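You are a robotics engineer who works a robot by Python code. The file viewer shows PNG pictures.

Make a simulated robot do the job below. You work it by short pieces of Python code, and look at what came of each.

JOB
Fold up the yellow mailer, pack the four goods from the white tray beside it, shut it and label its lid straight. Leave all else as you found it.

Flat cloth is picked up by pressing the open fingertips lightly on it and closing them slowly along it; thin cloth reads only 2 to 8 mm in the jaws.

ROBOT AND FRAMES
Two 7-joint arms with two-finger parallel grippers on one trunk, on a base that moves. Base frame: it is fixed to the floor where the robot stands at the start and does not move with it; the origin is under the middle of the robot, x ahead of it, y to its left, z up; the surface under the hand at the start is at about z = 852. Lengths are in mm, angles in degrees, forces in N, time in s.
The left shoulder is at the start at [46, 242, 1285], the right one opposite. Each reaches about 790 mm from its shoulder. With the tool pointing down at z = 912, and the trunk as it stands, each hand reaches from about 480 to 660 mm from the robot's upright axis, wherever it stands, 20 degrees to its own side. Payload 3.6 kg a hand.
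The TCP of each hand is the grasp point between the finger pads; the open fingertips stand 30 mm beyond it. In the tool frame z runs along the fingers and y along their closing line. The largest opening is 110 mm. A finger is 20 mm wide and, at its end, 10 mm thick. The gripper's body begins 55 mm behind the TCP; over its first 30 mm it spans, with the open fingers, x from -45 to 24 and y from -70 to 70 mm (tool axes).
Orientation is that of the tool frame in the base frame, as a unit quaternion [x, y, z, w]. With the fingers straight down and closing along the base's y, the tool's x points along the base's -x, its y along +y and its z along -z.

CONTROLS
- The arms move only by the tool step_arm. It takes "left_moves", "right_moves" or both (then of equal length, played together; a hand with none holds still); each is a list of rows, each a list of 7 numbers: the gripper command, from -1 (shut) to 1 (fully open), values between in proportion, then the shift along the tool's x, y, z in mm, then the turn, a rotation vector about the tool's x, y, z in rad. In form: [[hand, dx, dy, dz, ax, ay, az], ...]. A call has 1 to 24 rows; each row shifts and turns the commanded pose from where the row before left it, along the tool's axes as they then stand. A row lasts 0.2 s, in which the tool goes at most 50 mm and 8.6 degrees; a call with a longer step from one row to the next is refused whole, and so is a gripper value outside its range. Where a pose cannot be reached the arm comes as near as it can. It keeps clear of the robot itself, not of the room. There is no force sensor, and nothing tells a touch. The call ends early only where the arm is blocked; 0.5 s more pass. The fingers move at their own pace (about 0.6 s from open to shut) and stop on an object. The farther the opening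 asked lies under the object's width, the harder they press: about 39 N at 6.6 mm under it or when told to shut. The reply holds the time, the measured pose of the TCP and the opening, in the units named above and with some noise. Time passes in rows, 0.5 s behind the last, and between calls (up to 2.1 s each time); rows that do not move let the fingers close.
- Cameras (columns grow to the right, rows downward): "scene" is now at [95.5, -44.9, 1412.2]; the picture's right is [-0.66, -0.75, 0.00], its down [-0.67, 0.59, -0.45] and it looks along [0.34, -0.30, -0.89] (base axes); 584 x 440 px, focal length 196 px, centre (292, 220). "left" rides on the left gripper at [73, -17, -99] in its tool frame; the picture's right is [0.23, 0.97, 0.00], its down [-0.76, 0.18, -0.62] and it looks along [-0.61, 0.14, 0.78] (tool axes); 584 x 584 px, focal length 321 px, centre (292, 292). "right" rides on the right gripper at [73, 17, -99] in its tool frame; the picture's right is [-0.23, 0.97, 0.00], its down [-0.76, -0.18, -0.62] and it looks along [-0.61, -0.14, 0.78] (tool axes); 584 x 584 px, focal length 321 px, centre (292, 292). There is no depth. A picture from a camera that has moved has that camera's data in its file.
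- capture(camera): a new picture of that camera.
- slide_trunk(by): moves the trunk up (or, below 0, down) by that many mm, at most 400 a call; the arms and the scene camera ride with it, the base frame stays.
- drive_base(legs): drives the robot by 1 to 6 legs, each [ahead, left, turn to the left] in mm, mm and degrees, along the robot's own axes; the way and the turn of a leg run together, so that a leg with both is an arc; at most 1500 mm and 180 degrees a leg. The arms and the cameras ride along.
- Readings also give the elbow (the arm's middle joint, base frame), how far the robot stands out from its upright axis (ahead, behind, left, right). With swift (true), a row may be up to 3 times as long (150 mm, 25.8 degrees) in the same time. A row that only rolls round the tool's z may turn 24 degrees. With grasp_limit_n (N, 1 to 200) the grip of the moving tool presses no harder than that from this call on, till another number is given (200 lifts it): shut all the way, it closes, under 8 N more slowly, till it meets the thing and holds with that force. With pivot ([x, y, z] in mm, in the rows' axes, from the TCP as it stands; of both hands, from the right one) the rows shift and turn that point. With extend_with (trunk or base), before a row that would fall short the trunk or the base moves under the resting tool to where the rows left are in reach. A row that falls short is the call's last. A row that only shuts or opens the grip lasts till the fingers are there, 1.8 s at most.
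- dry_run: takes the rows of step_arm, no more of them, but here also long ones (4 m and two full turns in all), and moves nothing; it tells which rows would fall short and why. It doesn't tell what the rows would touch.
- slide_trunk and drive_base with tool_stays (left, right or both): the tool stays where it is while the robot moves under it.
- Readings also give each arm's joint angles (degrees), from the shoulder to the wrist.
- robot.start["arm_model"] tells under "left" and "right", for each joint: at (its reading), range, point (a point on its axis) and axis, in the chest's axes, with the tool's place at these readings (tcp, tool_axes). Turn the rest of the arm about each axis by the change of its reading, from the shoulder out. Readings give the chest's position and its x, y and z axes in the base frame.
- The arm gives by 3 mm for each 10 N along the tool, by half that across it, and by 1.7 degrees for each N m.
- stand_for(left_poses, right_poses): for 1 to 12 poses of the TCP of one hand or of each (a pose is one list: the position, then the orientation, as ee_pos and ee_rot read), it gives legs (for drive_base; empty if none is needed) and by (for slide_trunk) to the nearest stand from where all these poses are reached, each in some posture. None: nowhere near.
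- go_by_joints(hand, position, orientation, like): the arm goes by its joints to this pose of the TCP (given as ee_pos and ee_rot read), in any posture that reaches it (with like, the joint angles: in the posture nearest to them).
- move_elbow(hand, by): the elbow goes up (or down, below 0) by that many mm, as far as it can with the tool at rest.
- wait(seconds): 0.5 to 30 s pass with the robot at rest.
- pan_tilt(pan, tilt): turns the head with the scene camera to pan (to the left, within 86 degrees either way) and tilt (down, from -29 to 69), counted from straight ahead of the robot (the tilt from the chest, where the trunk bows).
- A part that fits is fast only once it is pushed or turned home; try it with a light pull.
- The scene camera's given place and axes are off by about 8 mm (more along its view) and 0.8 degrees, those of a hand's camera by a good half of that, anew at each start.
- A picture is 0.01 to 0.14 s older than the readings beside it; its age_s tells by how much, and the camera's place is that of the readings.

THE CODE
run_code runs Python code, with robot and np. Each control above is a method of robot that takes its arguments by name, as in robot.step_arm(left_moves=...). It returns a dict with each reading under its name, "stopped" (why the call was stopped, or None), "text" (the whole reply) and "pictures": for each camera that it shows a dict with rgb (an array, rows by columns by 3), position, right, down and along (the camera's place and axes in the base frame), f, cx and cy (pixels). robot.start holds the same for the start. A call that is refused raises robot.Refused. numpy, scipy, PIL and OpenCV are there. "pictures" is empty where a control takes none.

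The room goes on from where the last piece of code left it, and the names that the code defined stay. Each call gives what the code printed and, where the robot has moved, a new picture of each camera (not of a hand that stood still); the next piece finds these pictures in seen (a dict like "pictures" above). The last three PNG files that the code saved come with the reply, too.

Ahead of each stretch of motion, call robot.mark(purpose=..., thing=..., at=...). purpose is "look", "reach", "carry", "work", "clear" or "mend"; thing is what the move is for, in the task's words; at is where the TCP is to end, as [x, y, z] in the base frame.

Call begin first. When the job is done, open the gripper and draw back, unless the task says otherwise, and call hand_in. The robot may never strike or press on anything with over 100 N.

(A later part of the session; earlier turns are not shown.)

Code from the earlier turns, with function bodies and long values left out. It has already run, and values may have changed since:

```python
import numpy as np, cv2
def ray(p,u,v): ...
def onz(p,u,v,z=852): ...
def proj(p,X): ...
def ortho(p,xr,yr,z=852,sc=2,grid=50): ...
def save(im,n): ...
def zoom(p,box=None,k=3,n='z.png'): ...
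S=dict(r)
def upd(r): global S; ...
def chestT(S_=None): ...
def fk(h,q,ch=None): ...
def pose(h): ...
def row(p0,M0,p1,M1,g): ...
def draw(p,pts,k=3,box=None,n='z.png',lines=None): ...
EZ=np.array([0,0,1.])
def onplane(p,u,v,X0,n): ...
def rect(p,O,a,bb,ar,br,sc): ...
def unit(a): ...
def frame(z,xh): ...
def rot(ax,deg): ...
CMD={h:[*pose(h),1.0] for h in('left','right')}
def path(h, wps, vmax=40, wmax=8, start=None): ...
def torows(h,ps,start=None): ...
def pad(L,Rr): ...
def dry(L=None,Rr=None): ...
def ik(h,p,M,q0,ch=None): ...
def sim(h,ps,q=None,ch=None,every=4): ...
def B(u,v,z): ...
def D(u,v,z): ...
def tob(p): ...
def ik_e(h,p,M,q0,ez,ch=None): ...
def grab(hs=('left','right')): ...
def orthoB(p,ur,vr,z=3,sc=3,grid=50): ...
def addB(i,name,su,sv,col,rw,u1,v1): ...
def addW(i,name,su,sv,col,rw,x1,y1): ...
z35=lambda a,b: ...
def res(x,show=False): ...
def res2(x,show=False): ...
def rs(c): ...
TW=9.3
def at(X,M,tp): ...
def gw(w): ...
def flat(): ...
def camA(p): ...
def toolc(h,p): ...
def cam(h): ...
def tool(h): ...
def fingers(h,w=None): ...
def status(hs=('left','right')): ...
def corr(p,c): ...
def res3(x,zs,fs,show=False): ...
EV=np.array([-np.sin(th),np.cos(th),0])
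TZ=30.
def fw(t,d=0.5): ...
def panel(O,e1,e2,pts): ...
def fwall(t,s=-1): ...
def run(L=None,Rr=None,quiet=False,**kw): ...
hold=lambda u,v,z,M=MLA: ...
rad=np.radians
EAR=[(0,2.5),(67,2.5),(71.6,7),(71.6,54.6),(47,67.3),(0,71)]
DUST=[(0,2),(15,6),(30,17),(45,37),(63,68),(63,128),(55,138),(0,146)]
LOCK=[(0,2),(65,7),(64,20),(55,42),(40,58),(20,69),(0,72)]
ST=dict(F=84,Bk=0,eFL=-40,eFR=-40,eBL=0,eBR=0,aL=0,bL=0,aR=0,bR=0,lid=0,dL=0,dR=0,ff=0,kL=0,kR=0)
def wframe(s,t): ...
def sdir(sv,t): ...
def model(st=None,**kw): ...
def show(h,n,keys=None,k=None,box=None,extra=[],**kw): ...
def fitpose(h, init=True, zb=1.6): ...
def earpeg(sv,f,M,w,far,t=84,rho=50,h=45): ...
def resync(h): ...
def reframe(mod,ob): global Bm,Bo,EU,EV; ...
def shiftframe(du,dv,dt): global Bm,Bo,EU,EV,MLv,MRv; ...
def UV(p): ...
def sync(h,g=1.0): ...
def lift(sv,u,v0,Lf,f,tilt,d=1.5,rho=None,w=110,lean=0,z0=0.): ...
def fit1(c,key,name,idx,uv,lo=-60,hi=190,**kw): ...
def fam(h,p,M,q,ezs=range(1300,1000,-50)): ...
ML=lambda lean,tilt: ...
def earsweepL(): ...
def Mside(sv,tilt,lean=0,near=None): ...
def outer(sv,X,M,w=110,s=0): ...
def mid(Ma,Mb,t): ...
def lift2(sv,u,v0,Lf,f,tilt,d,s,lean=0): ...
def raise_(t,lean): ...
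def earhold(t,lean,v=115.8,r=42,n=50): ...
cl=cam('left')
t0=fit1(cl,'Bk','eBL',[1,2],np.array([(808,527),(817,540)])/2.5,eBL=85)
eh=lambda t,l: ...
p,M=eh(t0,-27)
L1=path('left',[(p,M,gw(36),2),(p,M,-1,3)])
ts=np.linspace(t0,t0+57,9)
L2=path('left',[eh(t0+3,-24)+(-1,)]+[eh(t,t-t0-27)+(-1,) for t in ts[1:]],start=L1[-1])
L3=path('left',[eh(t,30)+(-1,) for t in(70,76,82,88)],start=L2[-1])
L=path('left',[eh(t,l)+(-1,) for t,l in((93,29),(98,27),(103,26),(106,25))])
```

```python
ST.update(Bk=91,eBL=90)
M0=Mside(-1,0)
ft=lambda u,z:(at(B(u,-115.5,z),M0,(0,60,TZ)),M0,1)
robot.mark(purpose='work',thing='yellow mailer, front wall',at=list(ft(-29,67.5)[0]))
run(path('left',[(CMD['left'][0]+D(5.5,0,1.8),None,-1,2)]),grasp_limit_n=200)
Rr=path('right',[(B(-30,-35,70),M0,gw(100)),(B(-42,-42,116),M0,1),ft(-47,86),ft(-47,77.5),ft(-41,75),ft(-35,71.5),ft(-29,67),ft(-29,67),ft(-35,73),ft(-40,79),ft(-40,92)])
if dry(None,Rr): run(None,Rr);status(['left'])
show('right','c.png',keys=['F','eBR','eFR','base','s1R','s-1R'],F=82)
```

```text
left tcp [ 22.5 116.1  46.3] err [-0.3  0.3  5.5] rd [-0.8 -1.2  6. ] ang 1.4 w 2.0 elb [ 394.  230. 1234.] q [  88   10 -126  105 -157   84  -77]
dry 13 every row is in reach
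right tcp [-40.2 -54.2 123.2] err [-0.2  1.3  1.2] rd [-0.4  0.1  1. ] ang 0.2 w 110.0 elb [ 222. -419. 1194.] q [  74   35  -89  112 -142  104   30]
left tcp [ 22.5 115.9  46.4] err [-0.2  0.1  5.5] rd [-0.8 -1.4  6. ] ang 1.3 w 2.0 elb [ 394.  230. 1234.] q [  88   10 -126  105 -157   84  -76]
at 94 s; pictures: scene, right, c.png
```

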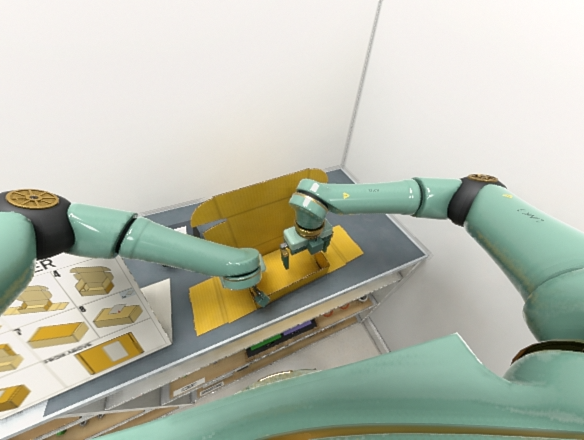

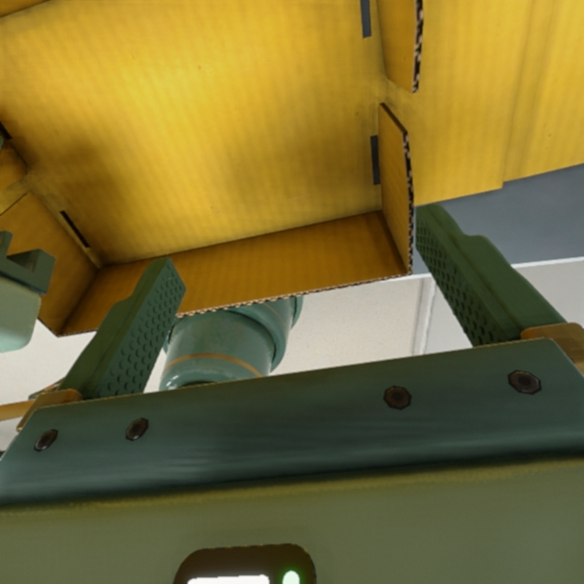

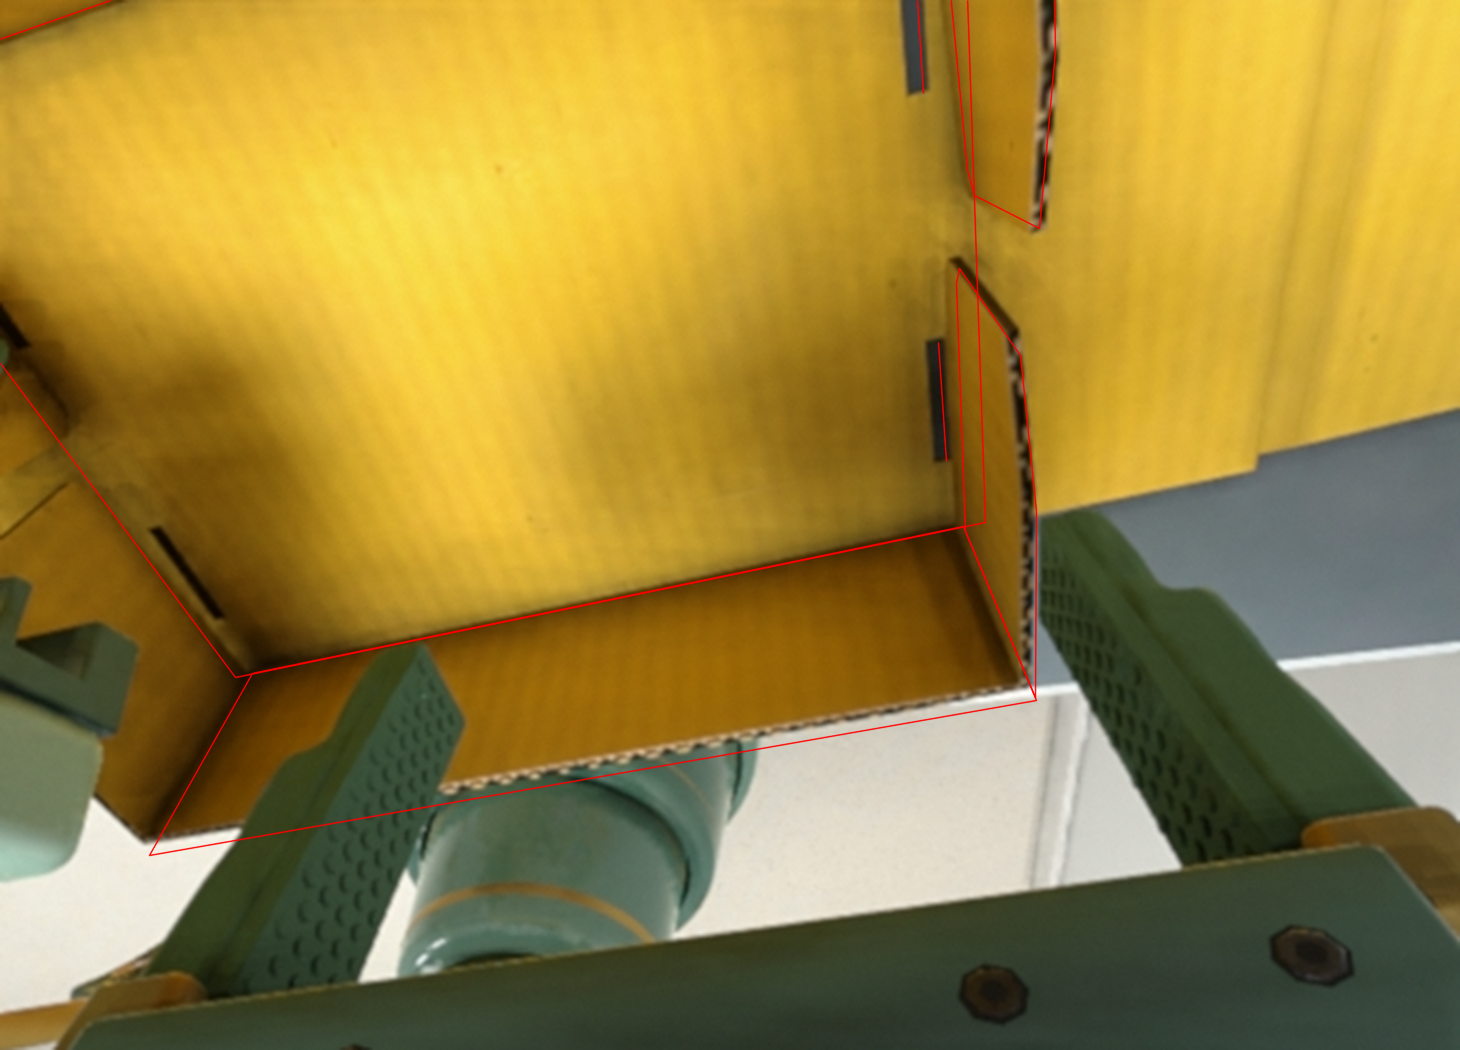

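```python
import inspect
ST['F']=84
status()
print({k:(v if k!='text' else '') for k,v in S.items()})
show('scene','a.png');show('right','b.png',box=(0,0,584,584),k=2);show('left','c.png',box=(0,0,584,584),k=2)
```

```text
left tcp [ 22.5 115.9  46.4] err [-0.2  0.1  5.5] rd [-0.8 -1.4  6. ] ang 1.3 w 2.0 elb [ 394.  230. 1234.] q [  88   10 -126  105 -157   84  -76]
right tcp [-40.2 -54.2 123.2] err [-0.2  1.3  1.2] rd [-0.4  0.1  1. ] ang 0.2 w 110.0 elb [ 222. -419. 1194.] q [  74   35  -89  112 -142  104   30]
{'stopped': None, 'text': '', 'clock': 94.1, 'left_ee_pos': [405.3, -86.6, 899.0], 'left_ee_rot': [0.082, 0.971, -0.019, 0.225], 'left_grip_width': 2.0, 'left_joint angles': [87.7, 10.0, -125.9, 104.7, -156.9, 83.9, -76.5], 'left_elbow': [435.5, 134.6, 1234.0], 'right_ee_pos': [314.9, -243.3, 975.2], 'right_ee_rot': [0.996, -0.087, 0.001, -0.001], 'right_grip_width': 110.0, 'right_joint angles': [73.7, 35.0, -88.8, 111.6, -142.3, 104.5, 30.2], 'right_elbow': [120.7, -458.4, 1194.4], 'trunk travel left (down, up)': [-401.0, 362.0], 'robot x, y, heading': [7.0, 27.6, -24.1], 'stands out': [493.0, 305.0, 338.0, 456.0], 'chest position': [28.8, 18.5, 1288.7], 'chest axes': [[0.9117, -0.4047, -0.071], [0.4058, 0.914, 0.0], [0.0649, -0.0288, 0.9975]], 'head pan, tilt': [-13.0, 48.0], 'pictures': {}, 'taken': '', "left joints allow a turn about the tool's z of": [120.0, -260.0], "right joints allow a turn about the tool's z of": [160.0, -220.0], 'stopped in row 8 (right hand)': 'the arm was blocked; the commanded pose is now the measured one'}
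at 94 s; pictures: a.png, b.png, c.png
```

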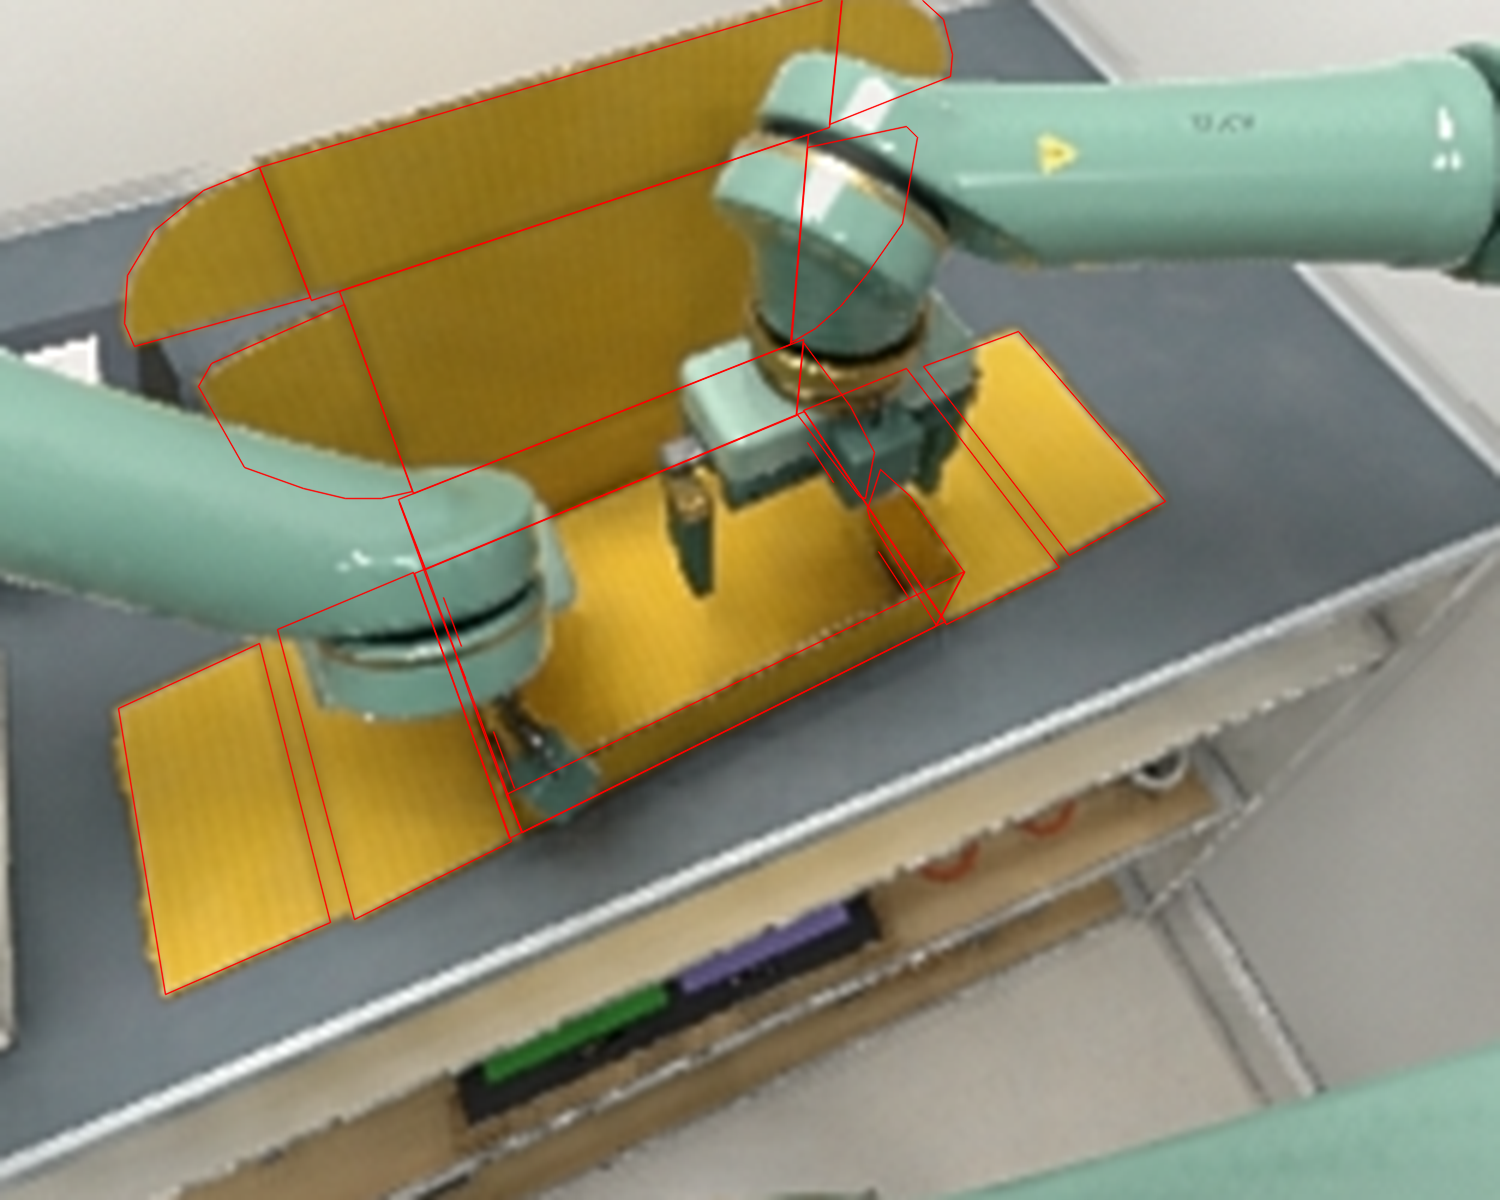

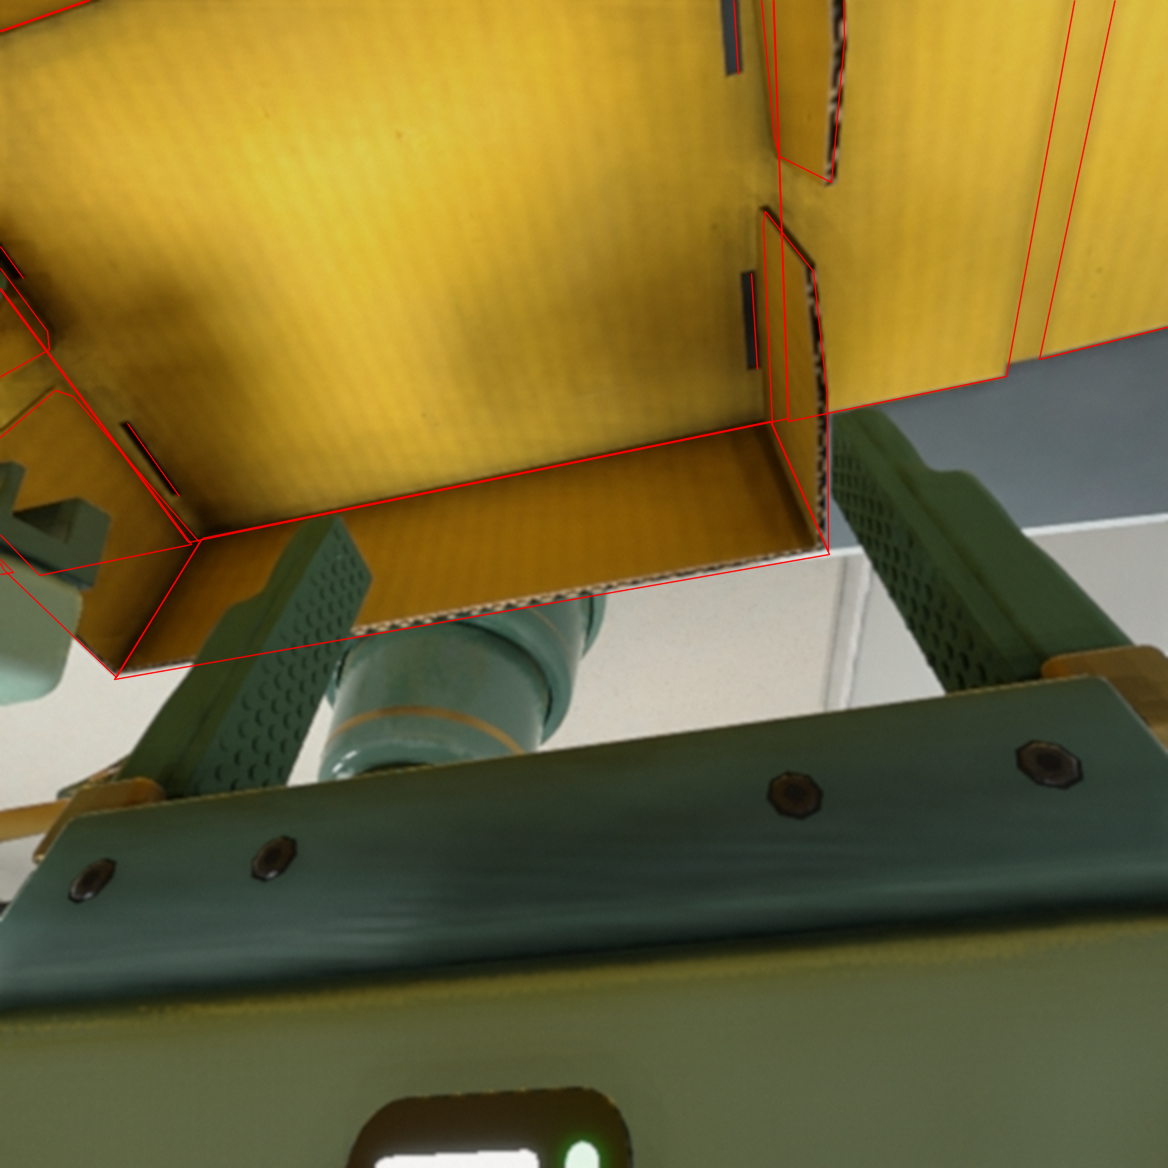

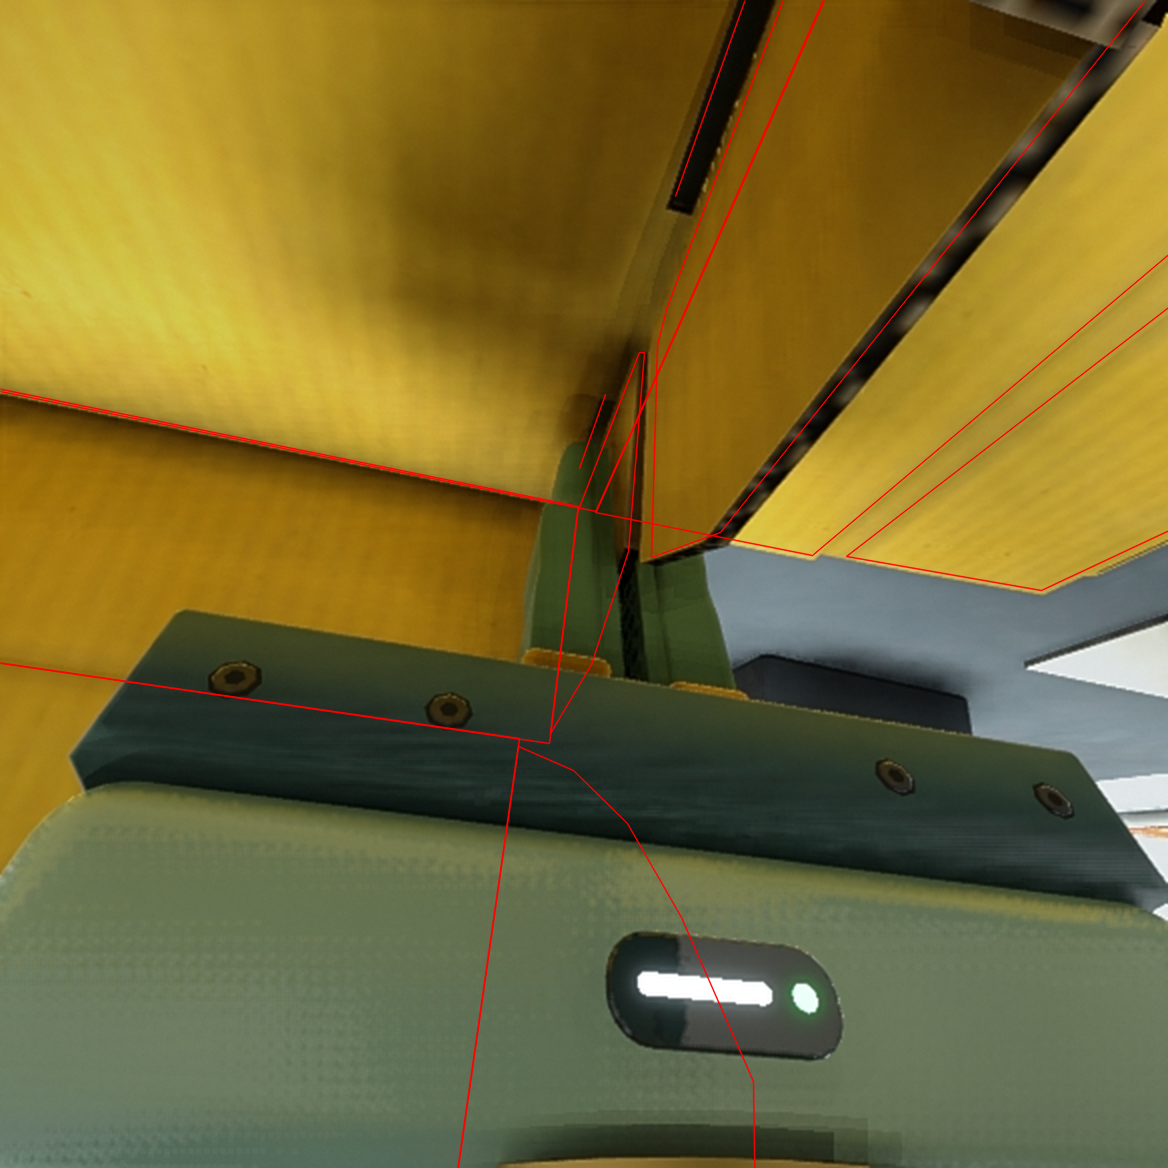

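```python
print(EAR);print(DUST);print(LOCK)
def wing(sv,a,b,u=0,b1=None):
    b1=b/2 if b1 is None else b1
    H0=B(u,sv*121.3,1.3);H1=H0+73.7*sdir(sv,a);H2=H1+10*sdir(sv,a+b1);E=H2+70.2*sdir(sv,a+b)
    return H0,H1,H2,E
def inner(sv,X,M,w=110,s=0): return at(X,M,(0,-np.sign(M[:,1]@(sv*EV))*w/2,TZ-s))
def edgepose(sv,f,tilt,lean,d,s,w,u=0):
    M=Mside(sv,tilt,lean);E=wing(sv,0,f,u)[3]
    return (outer(sv,E-d*sdir(sv,f)+1.3*sdir(sv,f-90),M,w,s),M,gw(w))
def tippose(sv,f,tilt,lean,r,w,u=0):
    M=Mside(sv,tilt,lean);H2=wing(sv,0,f,u)[2]
    return (outer(sv,H2+r*sdir(sv,f)+1.3*sdir(sv,f-90),M,w,-TW*np.tan(rad(lean))),M,gw(w))
def plan_a(sv,lean0=0,lean=15,u=0,gap=3,press=5.5):
    w0=96;w1=89;vi=275.2+gap-w0
    M0=Mside(sv,0.8,lean0)
    Xi=B(u,sv*vi,2.7-press-0.7)
    app=[(inner(sv,Xi+EZ*(press+18),M0,w0),M0,gw(w0))]
    dn=[(inner(sv,Xi+EZ*(press+2),M0,w0),M0,gw(w0)),(inner(sv,Xi,M0,w0),M0,gw(w0)),(inner(sv,Xi,M0,w1),M0,gw(w1),3)]
    pv=[(inner(sv,Xi,Mside(sv,t,lean0),w1),Mside(sv,t,lean0),gw(w1)) for t in(-2,-6,-10,-14)]
    up=[edgepose(sv,f,t,lean0+(lean-lean0)*l,d,s,w1,u) for f,t,l,d,s in((24,-9,0,2.3,2),(32,-4,.15,1.8,4),(42,1,.4,1.2,7),(54,5,.65,1,11),(67,8,.9,.5,15),(80,10,1,0,18))]
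    ov=[tippose(sv,f,10,lean,r,w1,u) for f,r in((95,50),(110,49),(125,48),(140,48),(153,48),(164,48))]
    return app,dn,pv,up,ov
app,dn,pv,up,ov=plan_a(-1)
w1p=[(B(-28,-190,112),Mside(-1,0.5),gw(96))]
P=path('right',w1p+app+dn+pv+up+ov)
for p,M,g in P: print(tob(p).round(1),'outer tip',tob(p+M@np.array([0,(g+1)*27.5,30])).round(1),'inner tip',tob(p+M@np.array([0,-(g+1)*27.5,30])).round(1),'cam',tob(p+M@np.array([93,17,-85])).round(0))
q=sim('right',P,every=3)
```

```text
[(0, 2.5), (67, 2.5), (71.6, 7), (71.6, 54.6), (47, 67.3), (0, 71)]
[(0, 2), (15, 6), (30, 17), (45, 37), (63, 68), (63, 128), (55, 138), (0, 146)]
[(0, 2), (65, 7), (64, 20), (55, 42), (40, 58), (20, 69), (0, 72)]
[-37.  -89.1 119.5] outer tip [ -37.  -137.1   89.4] inner tip [-37.  -41.1  89.6] cam [  56. -106.  204.]
[ -34.  -122.8  117. ] outer tip [ -34.  -170.6   86.8] inner tip [-34.  -74.6  87.2] cam [  59. -140.  202.]
[ -31.  -156.4  114.5] outer tip [ -31.  -204.2   84.2] inner tip [ -31.  -108.2   84.8] cam [  62. -174.  199.]
[ -28. -190.  112.] outer tip [ -28.  -237.7   81.6] inner tip [ -28.  -141.7   82.4] cam [  65. -208.  197.]
[ -14.  -210.3   80.7] outer tip [ -14.  -258.    50.1] inner tip [ -14.  -162.    51.2] cam [  79. -228.  165.]
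[  -0.  -230.6   49.3] outer tip [   0.  -278.2   18.7] inner tip [  -0.  -182.2   20. ] cam [  93. -249.  134.]
[  -0.  -230.6   33.3] outer tip [   0.  -278.2    2.7] inner tip [  -0.  -182.2    4. ] cam [  93. -249.  118.]
[  -0.  -230.6   25.8] outer tip [   0.  -278.2   -4.8] inner tip [  -0.  -182.2   -3.5] cam [  93. -249.  111.]
[  -0.  -229.4   25.8] outer tip [   0.  -273.5   -4.8] inner tip [  -0.  -184.5   -3.5] cam [  93. -248.  111.]
[  -0.  -228.3   25.9] outer tip [   0.  -272.4   -4.8] inner tip [  -0.  -183.4   -3.5] cam [  93. -246.  111.]
[  -0.  -227.1   25.9] outer tip [   0.  -271.2   -4.7] inner tip [  -0.  -182.2   -3.5] cam [  93. -245.  111.]
[  -0.  -225.6   28. ] outer tip [   0.  -271.1   -0.4] inner tip [  -0.  -182.2   -3.5] cam [  93. -240.  114.]
[  -0.  -223.3   31. ] outer tip [  -0.  -270.7    5.8] inner tip [  -0.  -182.2   -3.5] cam [  93. -231.  117.]
[   0.  -220.8   33.8] outer tip [  -0.  -269.8   12. ] inner tip [  -0.  -182.2   -3.5] cam [  93. -223.  120.]
[  -0.  -218.1   36.4] outer tip [  -0.  -268.6   18. ] inner tip [  -0.  -182.2   -3.5] cam [  93. -214.  123.]
[   0.  -219.    50.5] outer tip [   0.  -267.7   27.8] inner tip [   0.  -179.7   13.9] cam [  93. -223.  137.]
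[  -1.  -217.1   62. ] outer tip [   0.2 -263.6   35.2] inner tip [   0.2 -174.8   29. ] cam [  89. -228.  152.]
[  -2.4 -212.4   73.7] outer tip [   0.7 -256.4   43.1] inner tip [   0.7 -167.4   44.7] cam [  81. -231.  168.]
[  -3.2 -202.9   83.6] outer tip [   1.9 -244.7   50.3] inner tip [   1.9 -156.    58. ] cam [  74. -229.  181.]
[  -3.5 -189.7   91.1] outer tip [   3.5 -229.7   56. ] inner tip [   3.5 -141.6   68.4] cam [  67. -221.  192.]
[  -3.1 -174.3   95.8] outer tip [   4.7 -213.1   59.5] inner tip [   4.7 -125.5   75. ] cam [  65. -209.  197.]
[  -8.4 -160.3   97.2] outer tip [  -0.6 -199.1   61. ] inner tip [  -0.6 -111.5   76.4] cam [  59. -195.  199.]
[  -8.4 -146.8   94.6] outer tip [  -0.6 -185.6   58.4] inner tip [ -0.6 -98.   73.8] cam [  59. -182.  196.]
[  -8.4 -134.8   88.9] outer tip [  -0.6 -173.6   52.6] inner tip [ -0.6 -85.9  68.1] cam [  59. -170.  190.]
[  -8.4 -124.1   81.2] outer tip [  -0.6 -162.9   44.9] inner tip [ -0.6 -75.3  60.4] cam [  59. -159.  183.]
[  -8.4 -116.8   72.6] outer tip [  -0.6 -155.6   36.3] inner tip [ -0.6 -67.9  51.8] cam [  59. -152.  174.]
[  -8.4 -112.2   64.3] outer tip [  -0.6 -151.    28.1] inner tip [ -0.6 -63.4  43.5] cam [  59. -147.  166.]
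right 2 [  73.   48.  -88.  107. -137.   98.   16.] e 0.0 elbow [ 144. -473. 1206.] wrist [ 361. -288. 1157.]
right 5 [  68.   47.  -87.   87. -132.   86.    3.] e 0.0 elbow [ 139. -469. 1184.] wrist [ 392. -364. 1092.]
right 8 [  65.   45.  -87.   84. -132.   83.    3.] e 0.0 elbow [ 141. -462. 1172.] wrist [ 392. -363. 1068.]
right 11 [  66.   44.  -88.   86. -136.   85.    6.] e 0.0 elbow [ 146. -460. 1174.] wrist [ 392. -350. 1070.]
right 14 [  71.   41.  -96.   89. -148.   94.   14.] e 0.0 elbow [ 167. -448. 1183.] wrist [ 392. -303. 1073.]
right 17 [  68.   50.  -85.   97. -136.   84.   11.] e 0.0 elbow [ 124. -479. 1191.] wrist [ 370. -346. 1115.]
right 20 [  62.   54.  -79.  106. -134.   74.   19.] e 0.0 elbow [ 100. -489. 1185.] wrist [ 340. -337. 1129.]
right 23 [  62.   51.  -80.  109. -140.   76.   26.] e 0.0 elbow [ 114. -478. 1174.] wrist [ 335. -297. 1122.]
right 26 [  59.   47.  -82.  108. -144.   75.   29.] e 0.1 elbow [ 124. -464. 1157.] wrist [ 335. -275. 1097.]
at 94 s; pictures: none, as the robot has not moved
```

```python
sync('right',0.6)
robot.mark(purpose='reach',thing='right inner wall of the mailer',at=app[0][0].tolist())
run(Rr=path('right',w1p+app))
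c=cam('right')
show('right','b.png',box=(0,0,584,420),k=2.5,extra=fingers('right'))
save(orthoB(c,(-100,60),(-300,-100),z=2.7,sc=6,grid=10),'o.png')
show('scene','a.png')
```

```text
right tcp [   1.1 -231.2   48.3] err [ 1.1 -0.6 -1. ] rd [-0.4 -0.1  0.3] ang 0.1 w 96.1 elb [ 167. -460. 1183.] q [  68   47  -87   87 -132   86    3]
at 96 s; pictures: scene, right, b.png, o.png, a.png
```

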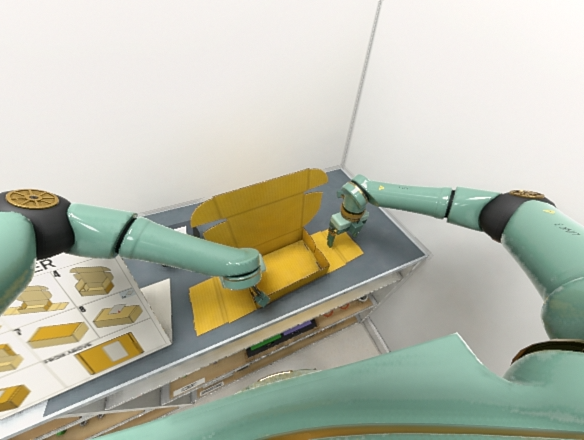

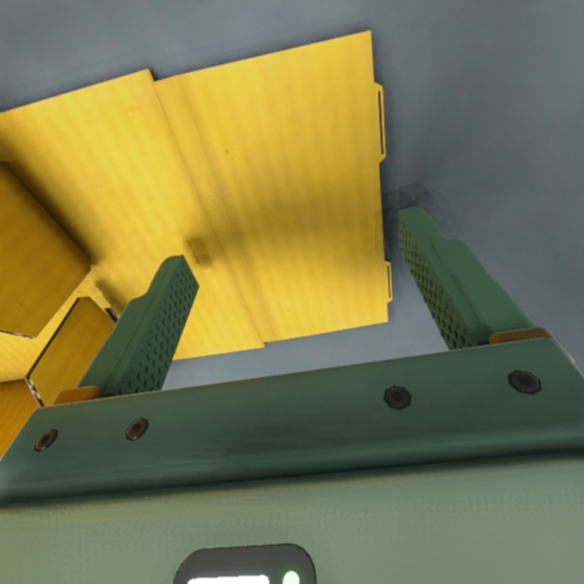

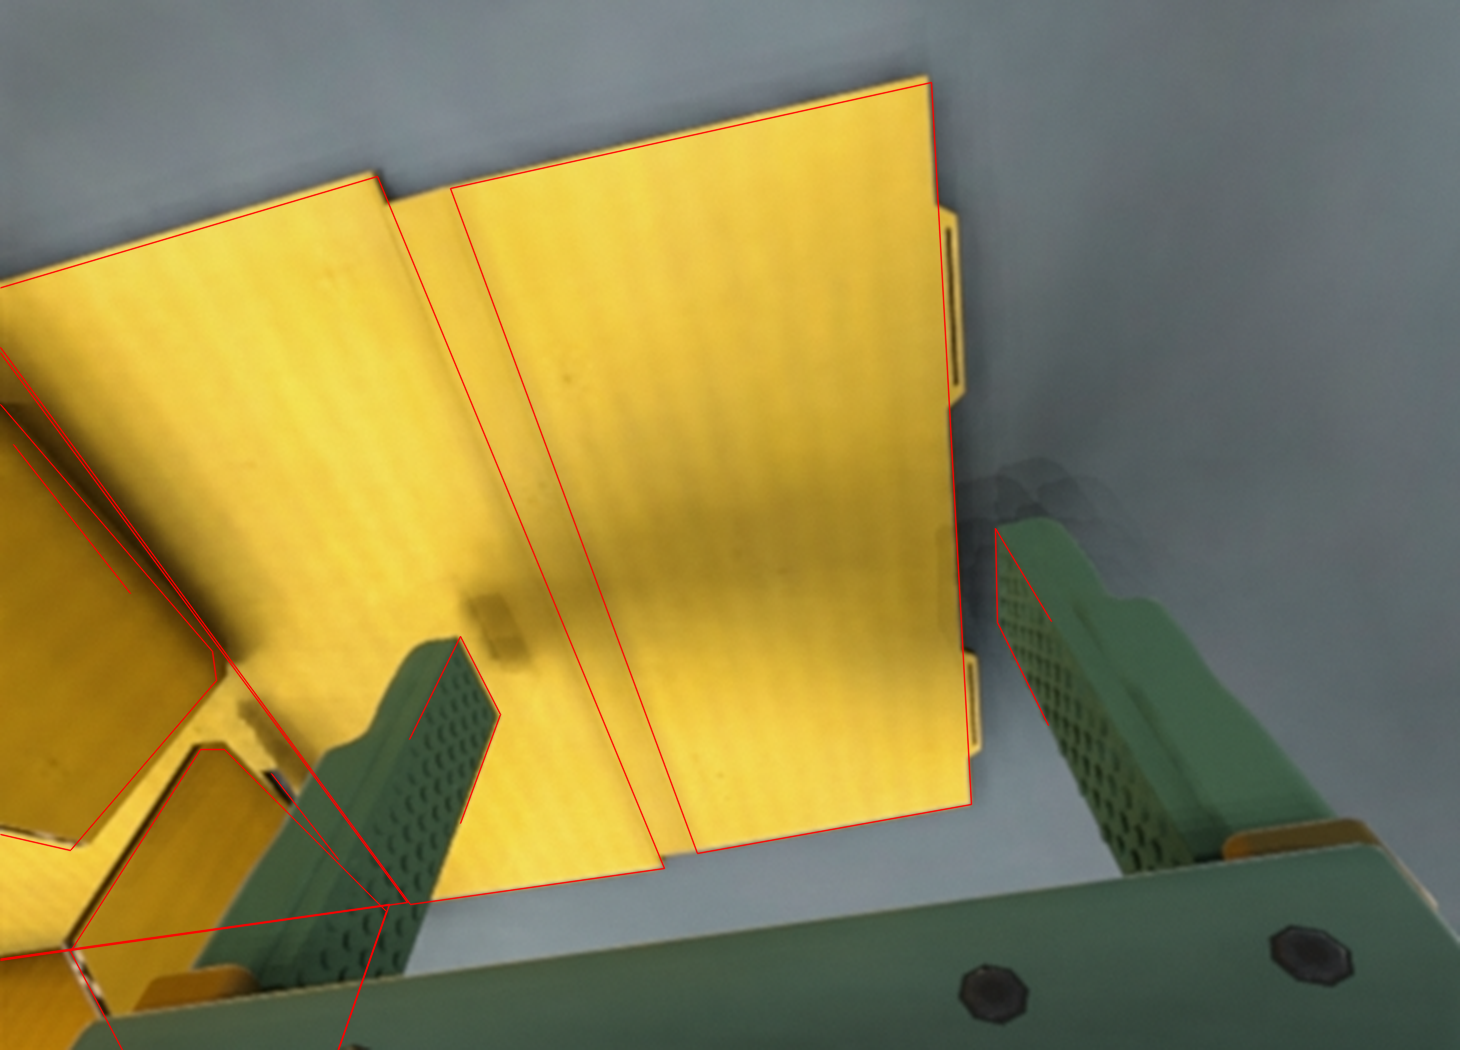

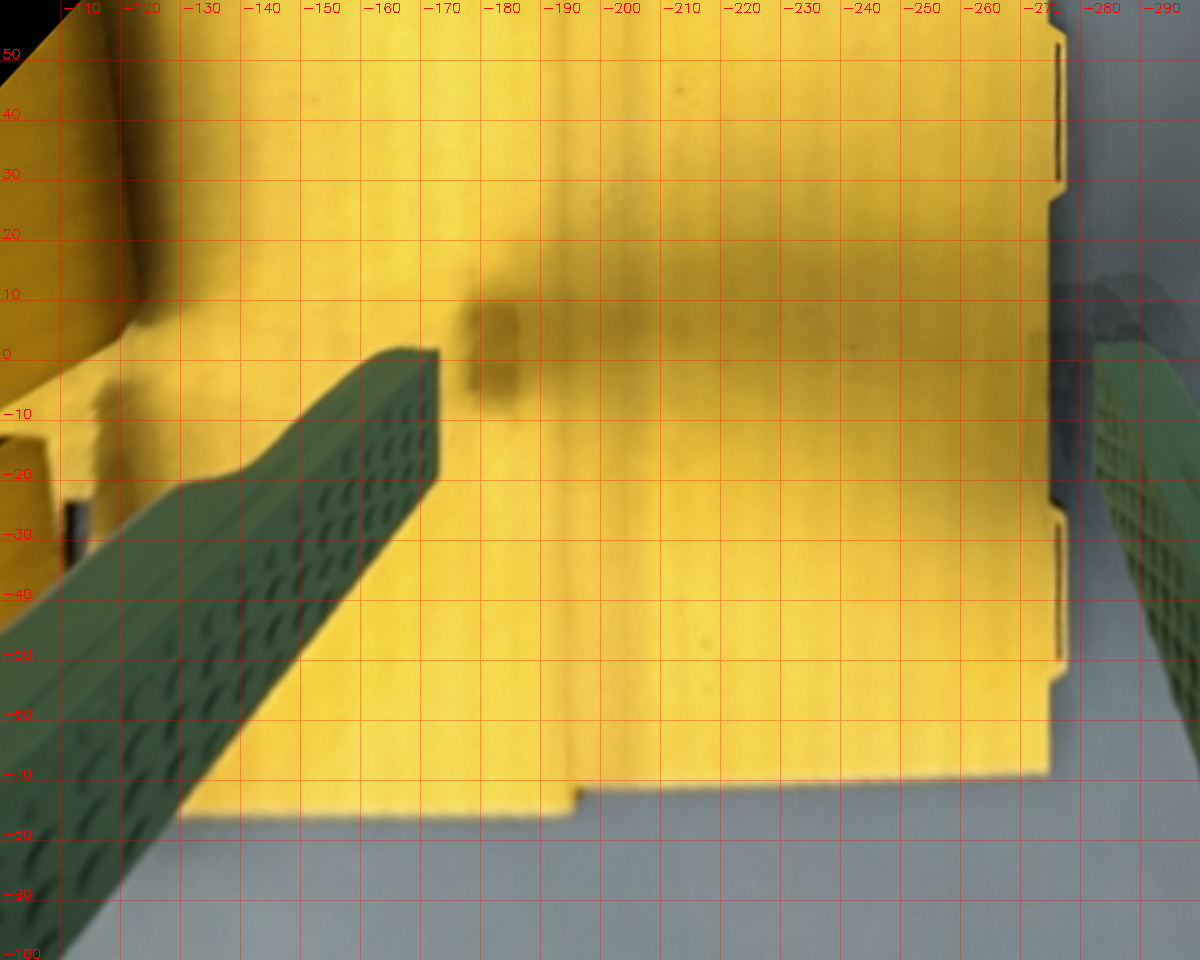

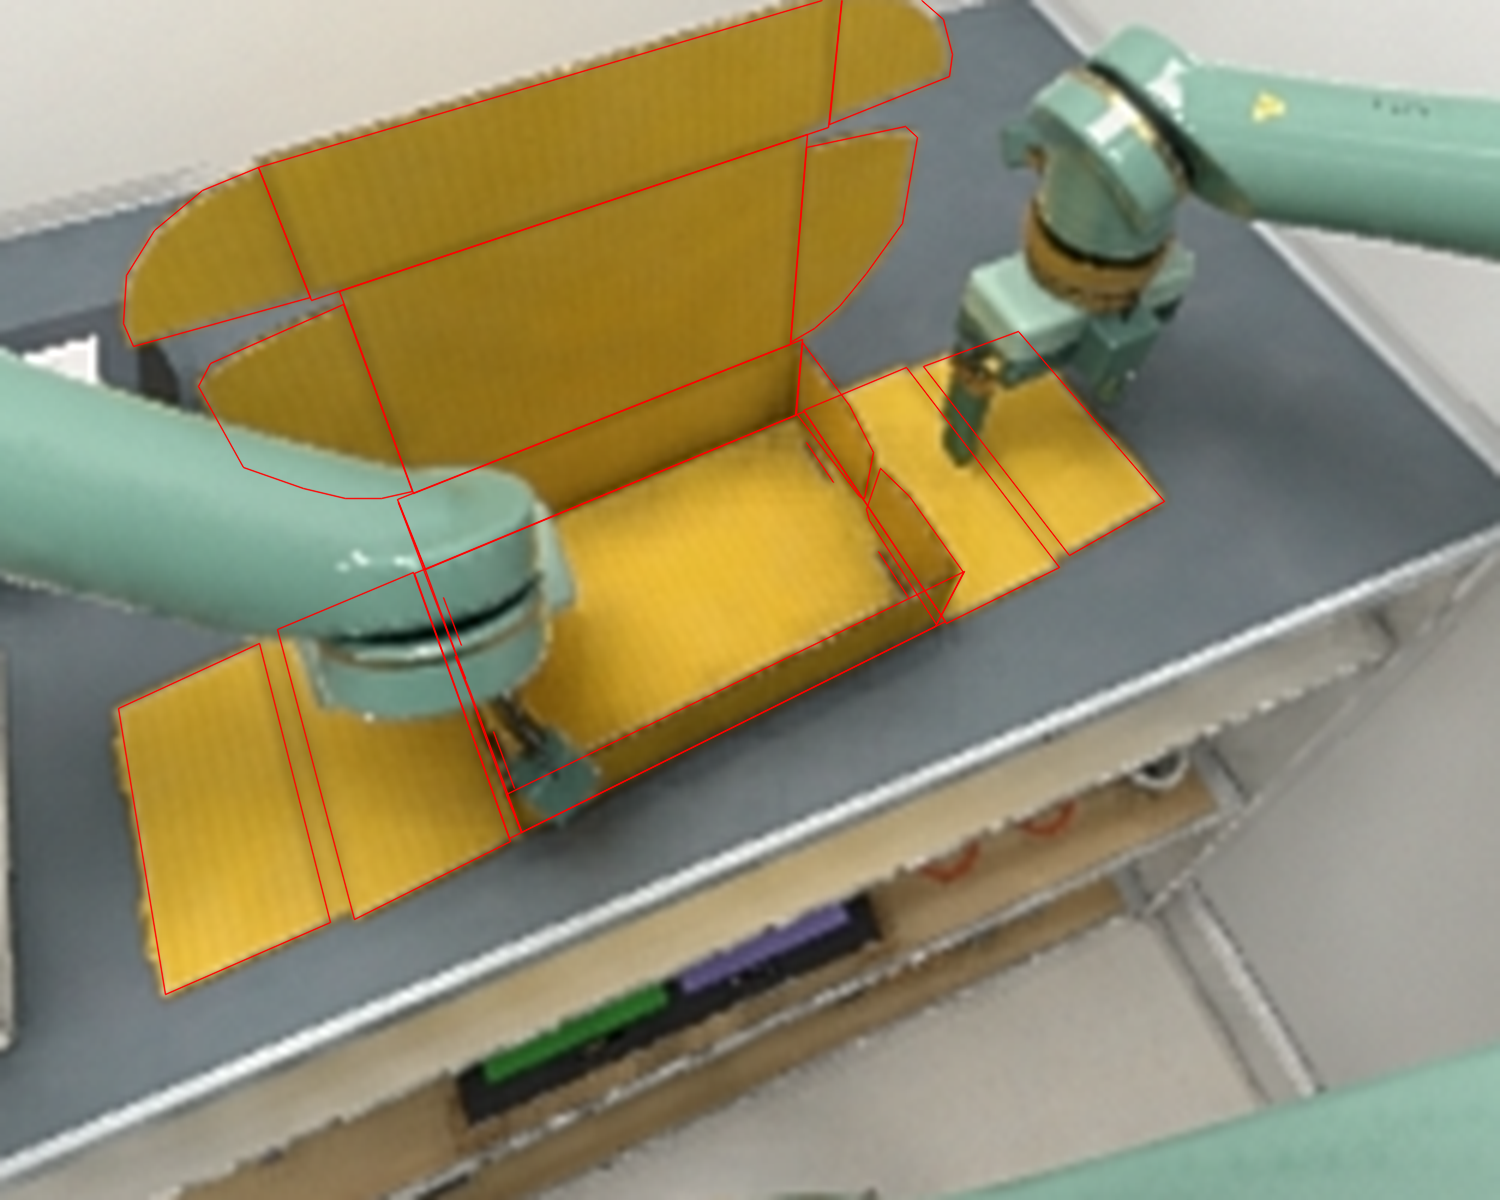

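```python
shiftframe(0.6,0.8,0)
app,dn,pv,up,ov=plan_a(-1)
w0=gw(96);w1=gw(89)
P=path('right',dn[:2])+[(dn[2][0],dn[2][1],w0),(dn[2][0],dn[2][1],w1),(dn[2][0],dn[2][1],w1)]
P+=path('right',pv,start=P[-1])
robot.mark(purpose='work',thing='right inner wall of the mailer',at=ov[-1][0].tolist())
run(Rr=P)
show('right','b.png',box=(0,0,584,420),k=2.5,extra=fingers('right'),bR=18)
show('scene','a.png',bR=18)
```

```text
right tcp [   1.5 -221.6   42. ] err [ 1.5 -3.5  5.7] rd [ 2.1 -3.2  7.9] ang 0.7 w 90.5 elb [ 193. -441. 1186.] q [  71   41  -95   90 -147   94   13]
at 98 s; pictures: scene, right, b.png, a.png
```

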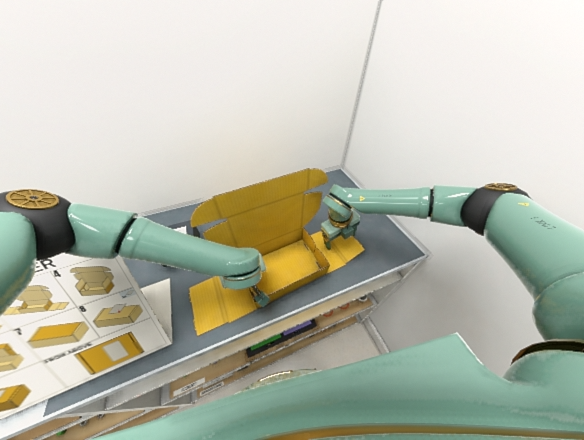

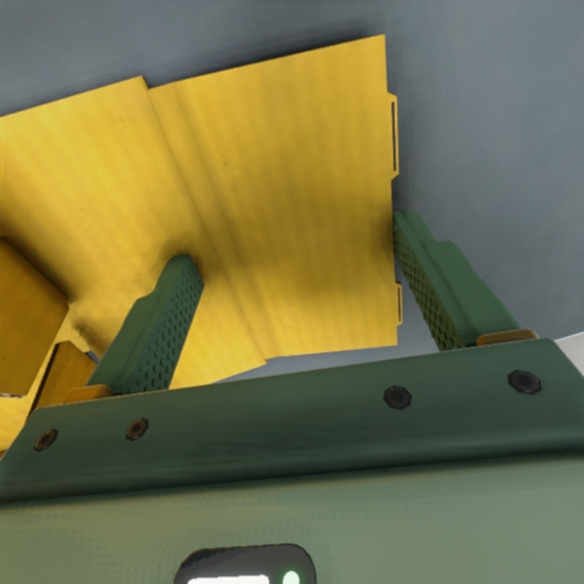

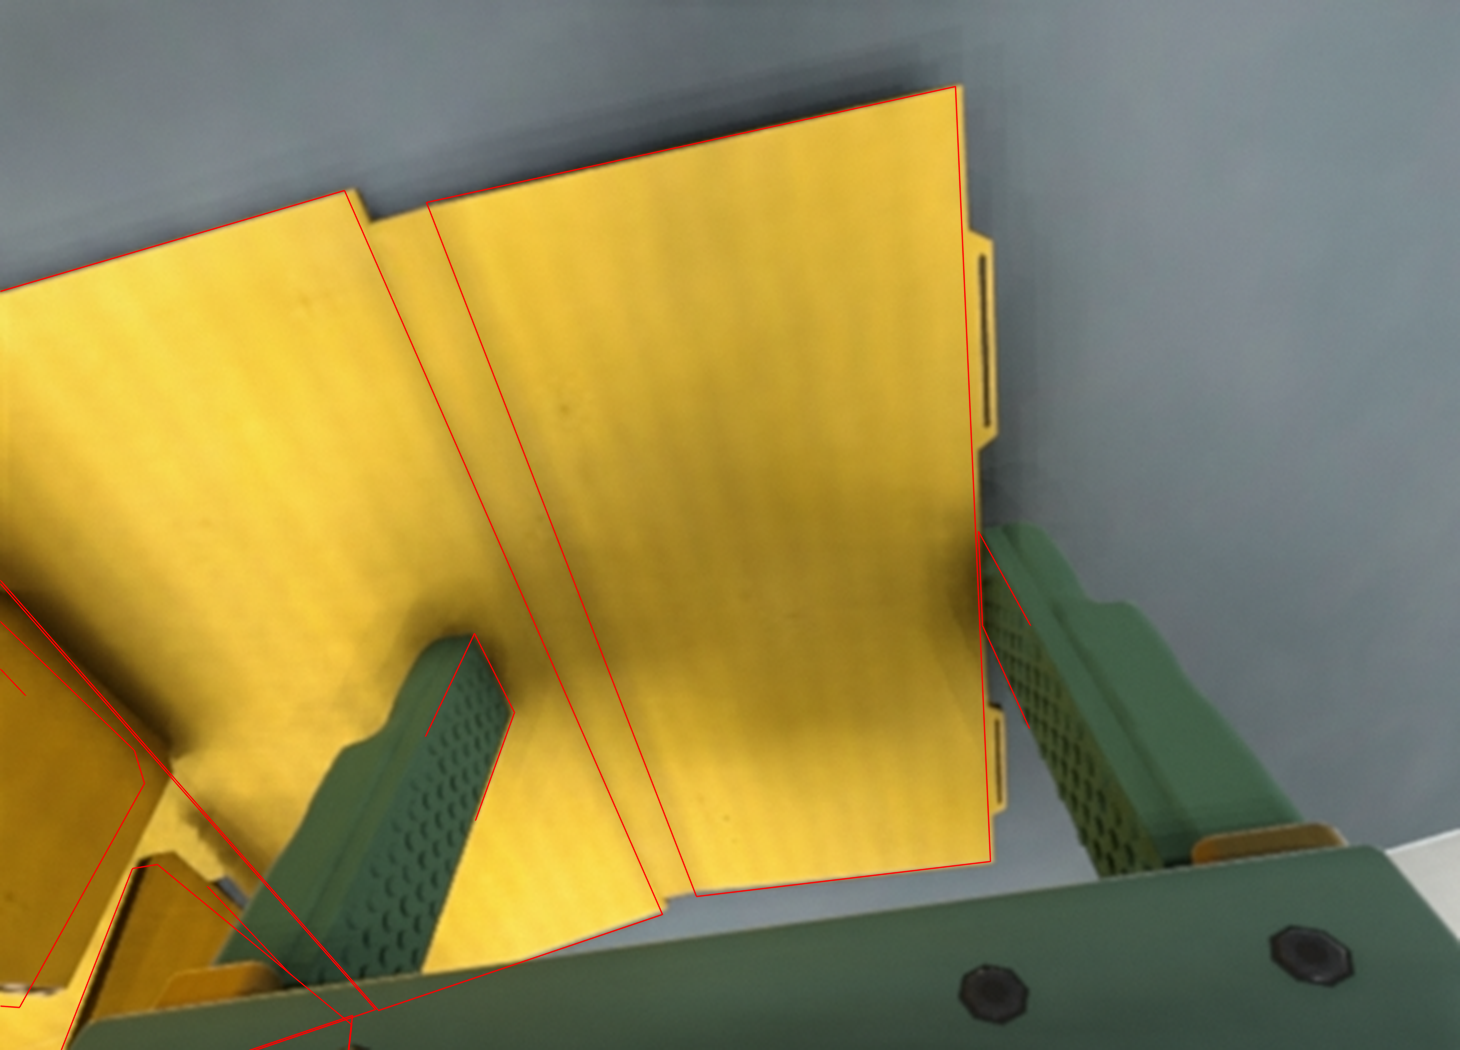

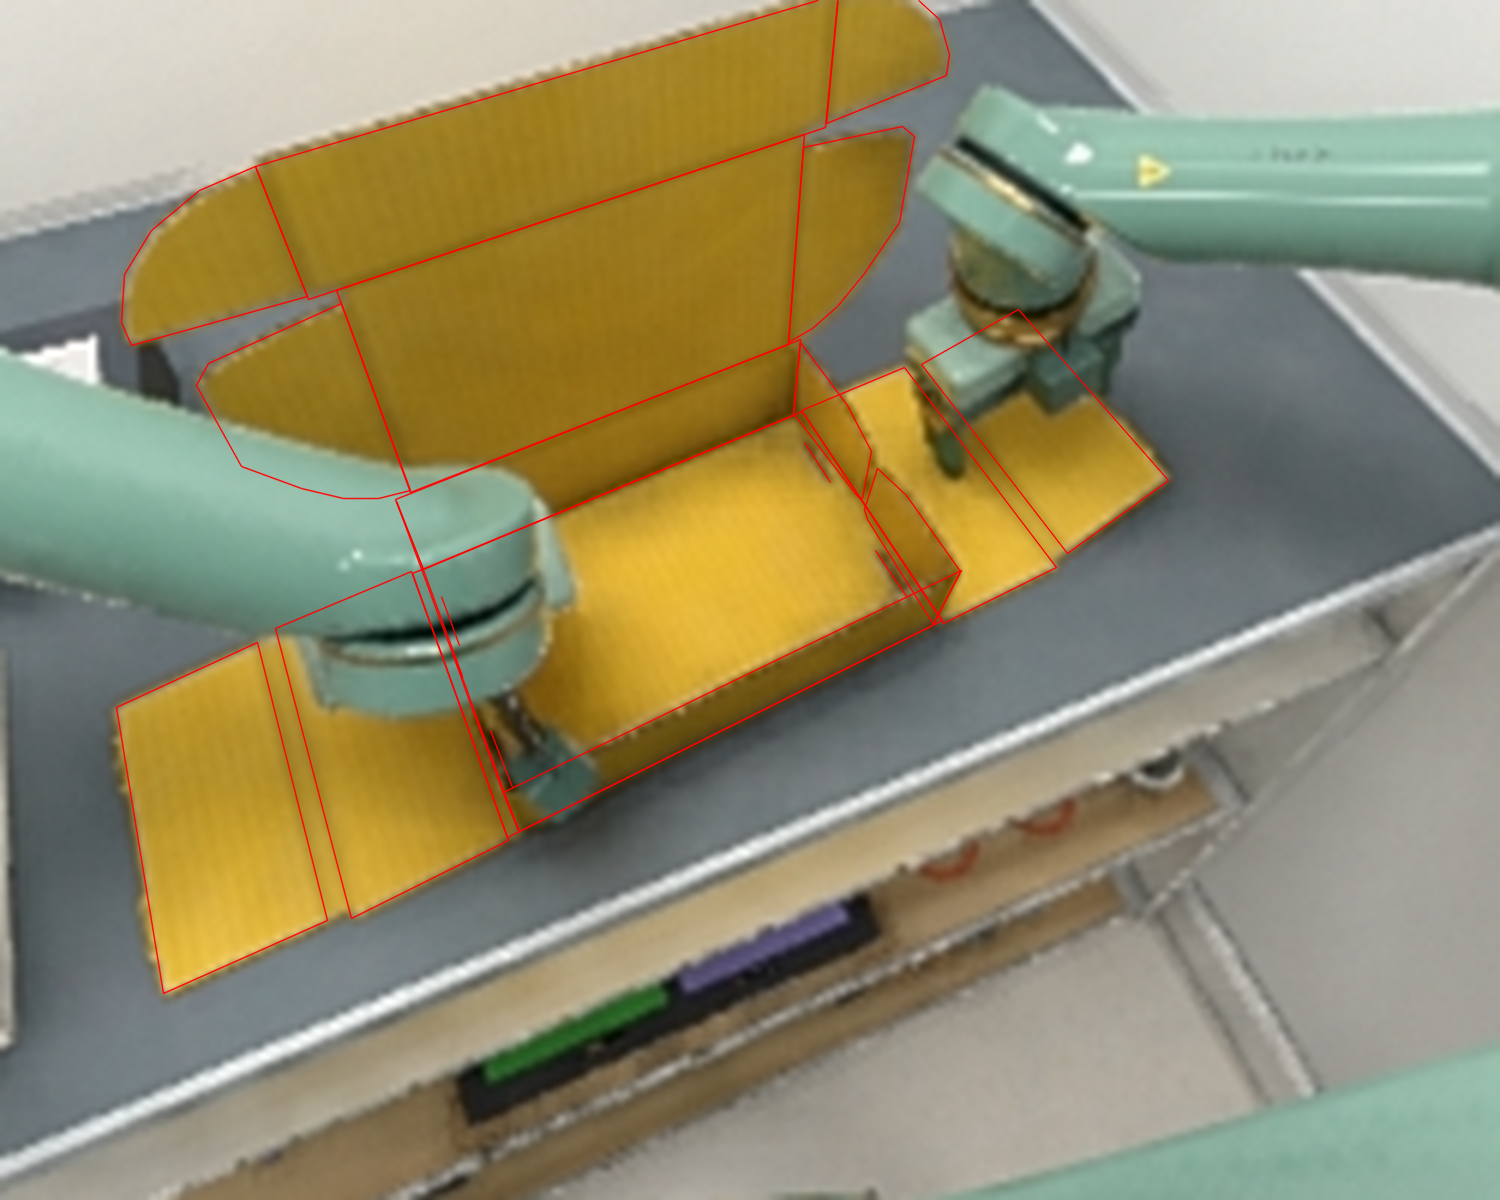

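```python
run(Rr=path('right',up+ov))
show('right','b.png',box=(0,0,584,420),k=2.5,extra=fingers('right'),bR=164)
show('scene','a.png',bR=164)
```

```text
right tcp [  -6.9 -111.5   64.7] err [1.5 0.7 0.3] rd [-0.1  0.7  0.1] ang 0.3 w 88.6 elb [ 154. -456. 1152.] q [  59   46  -81  107 -144   75   29]
at 101 s; pictures: scene, right, b.png, a.png
```

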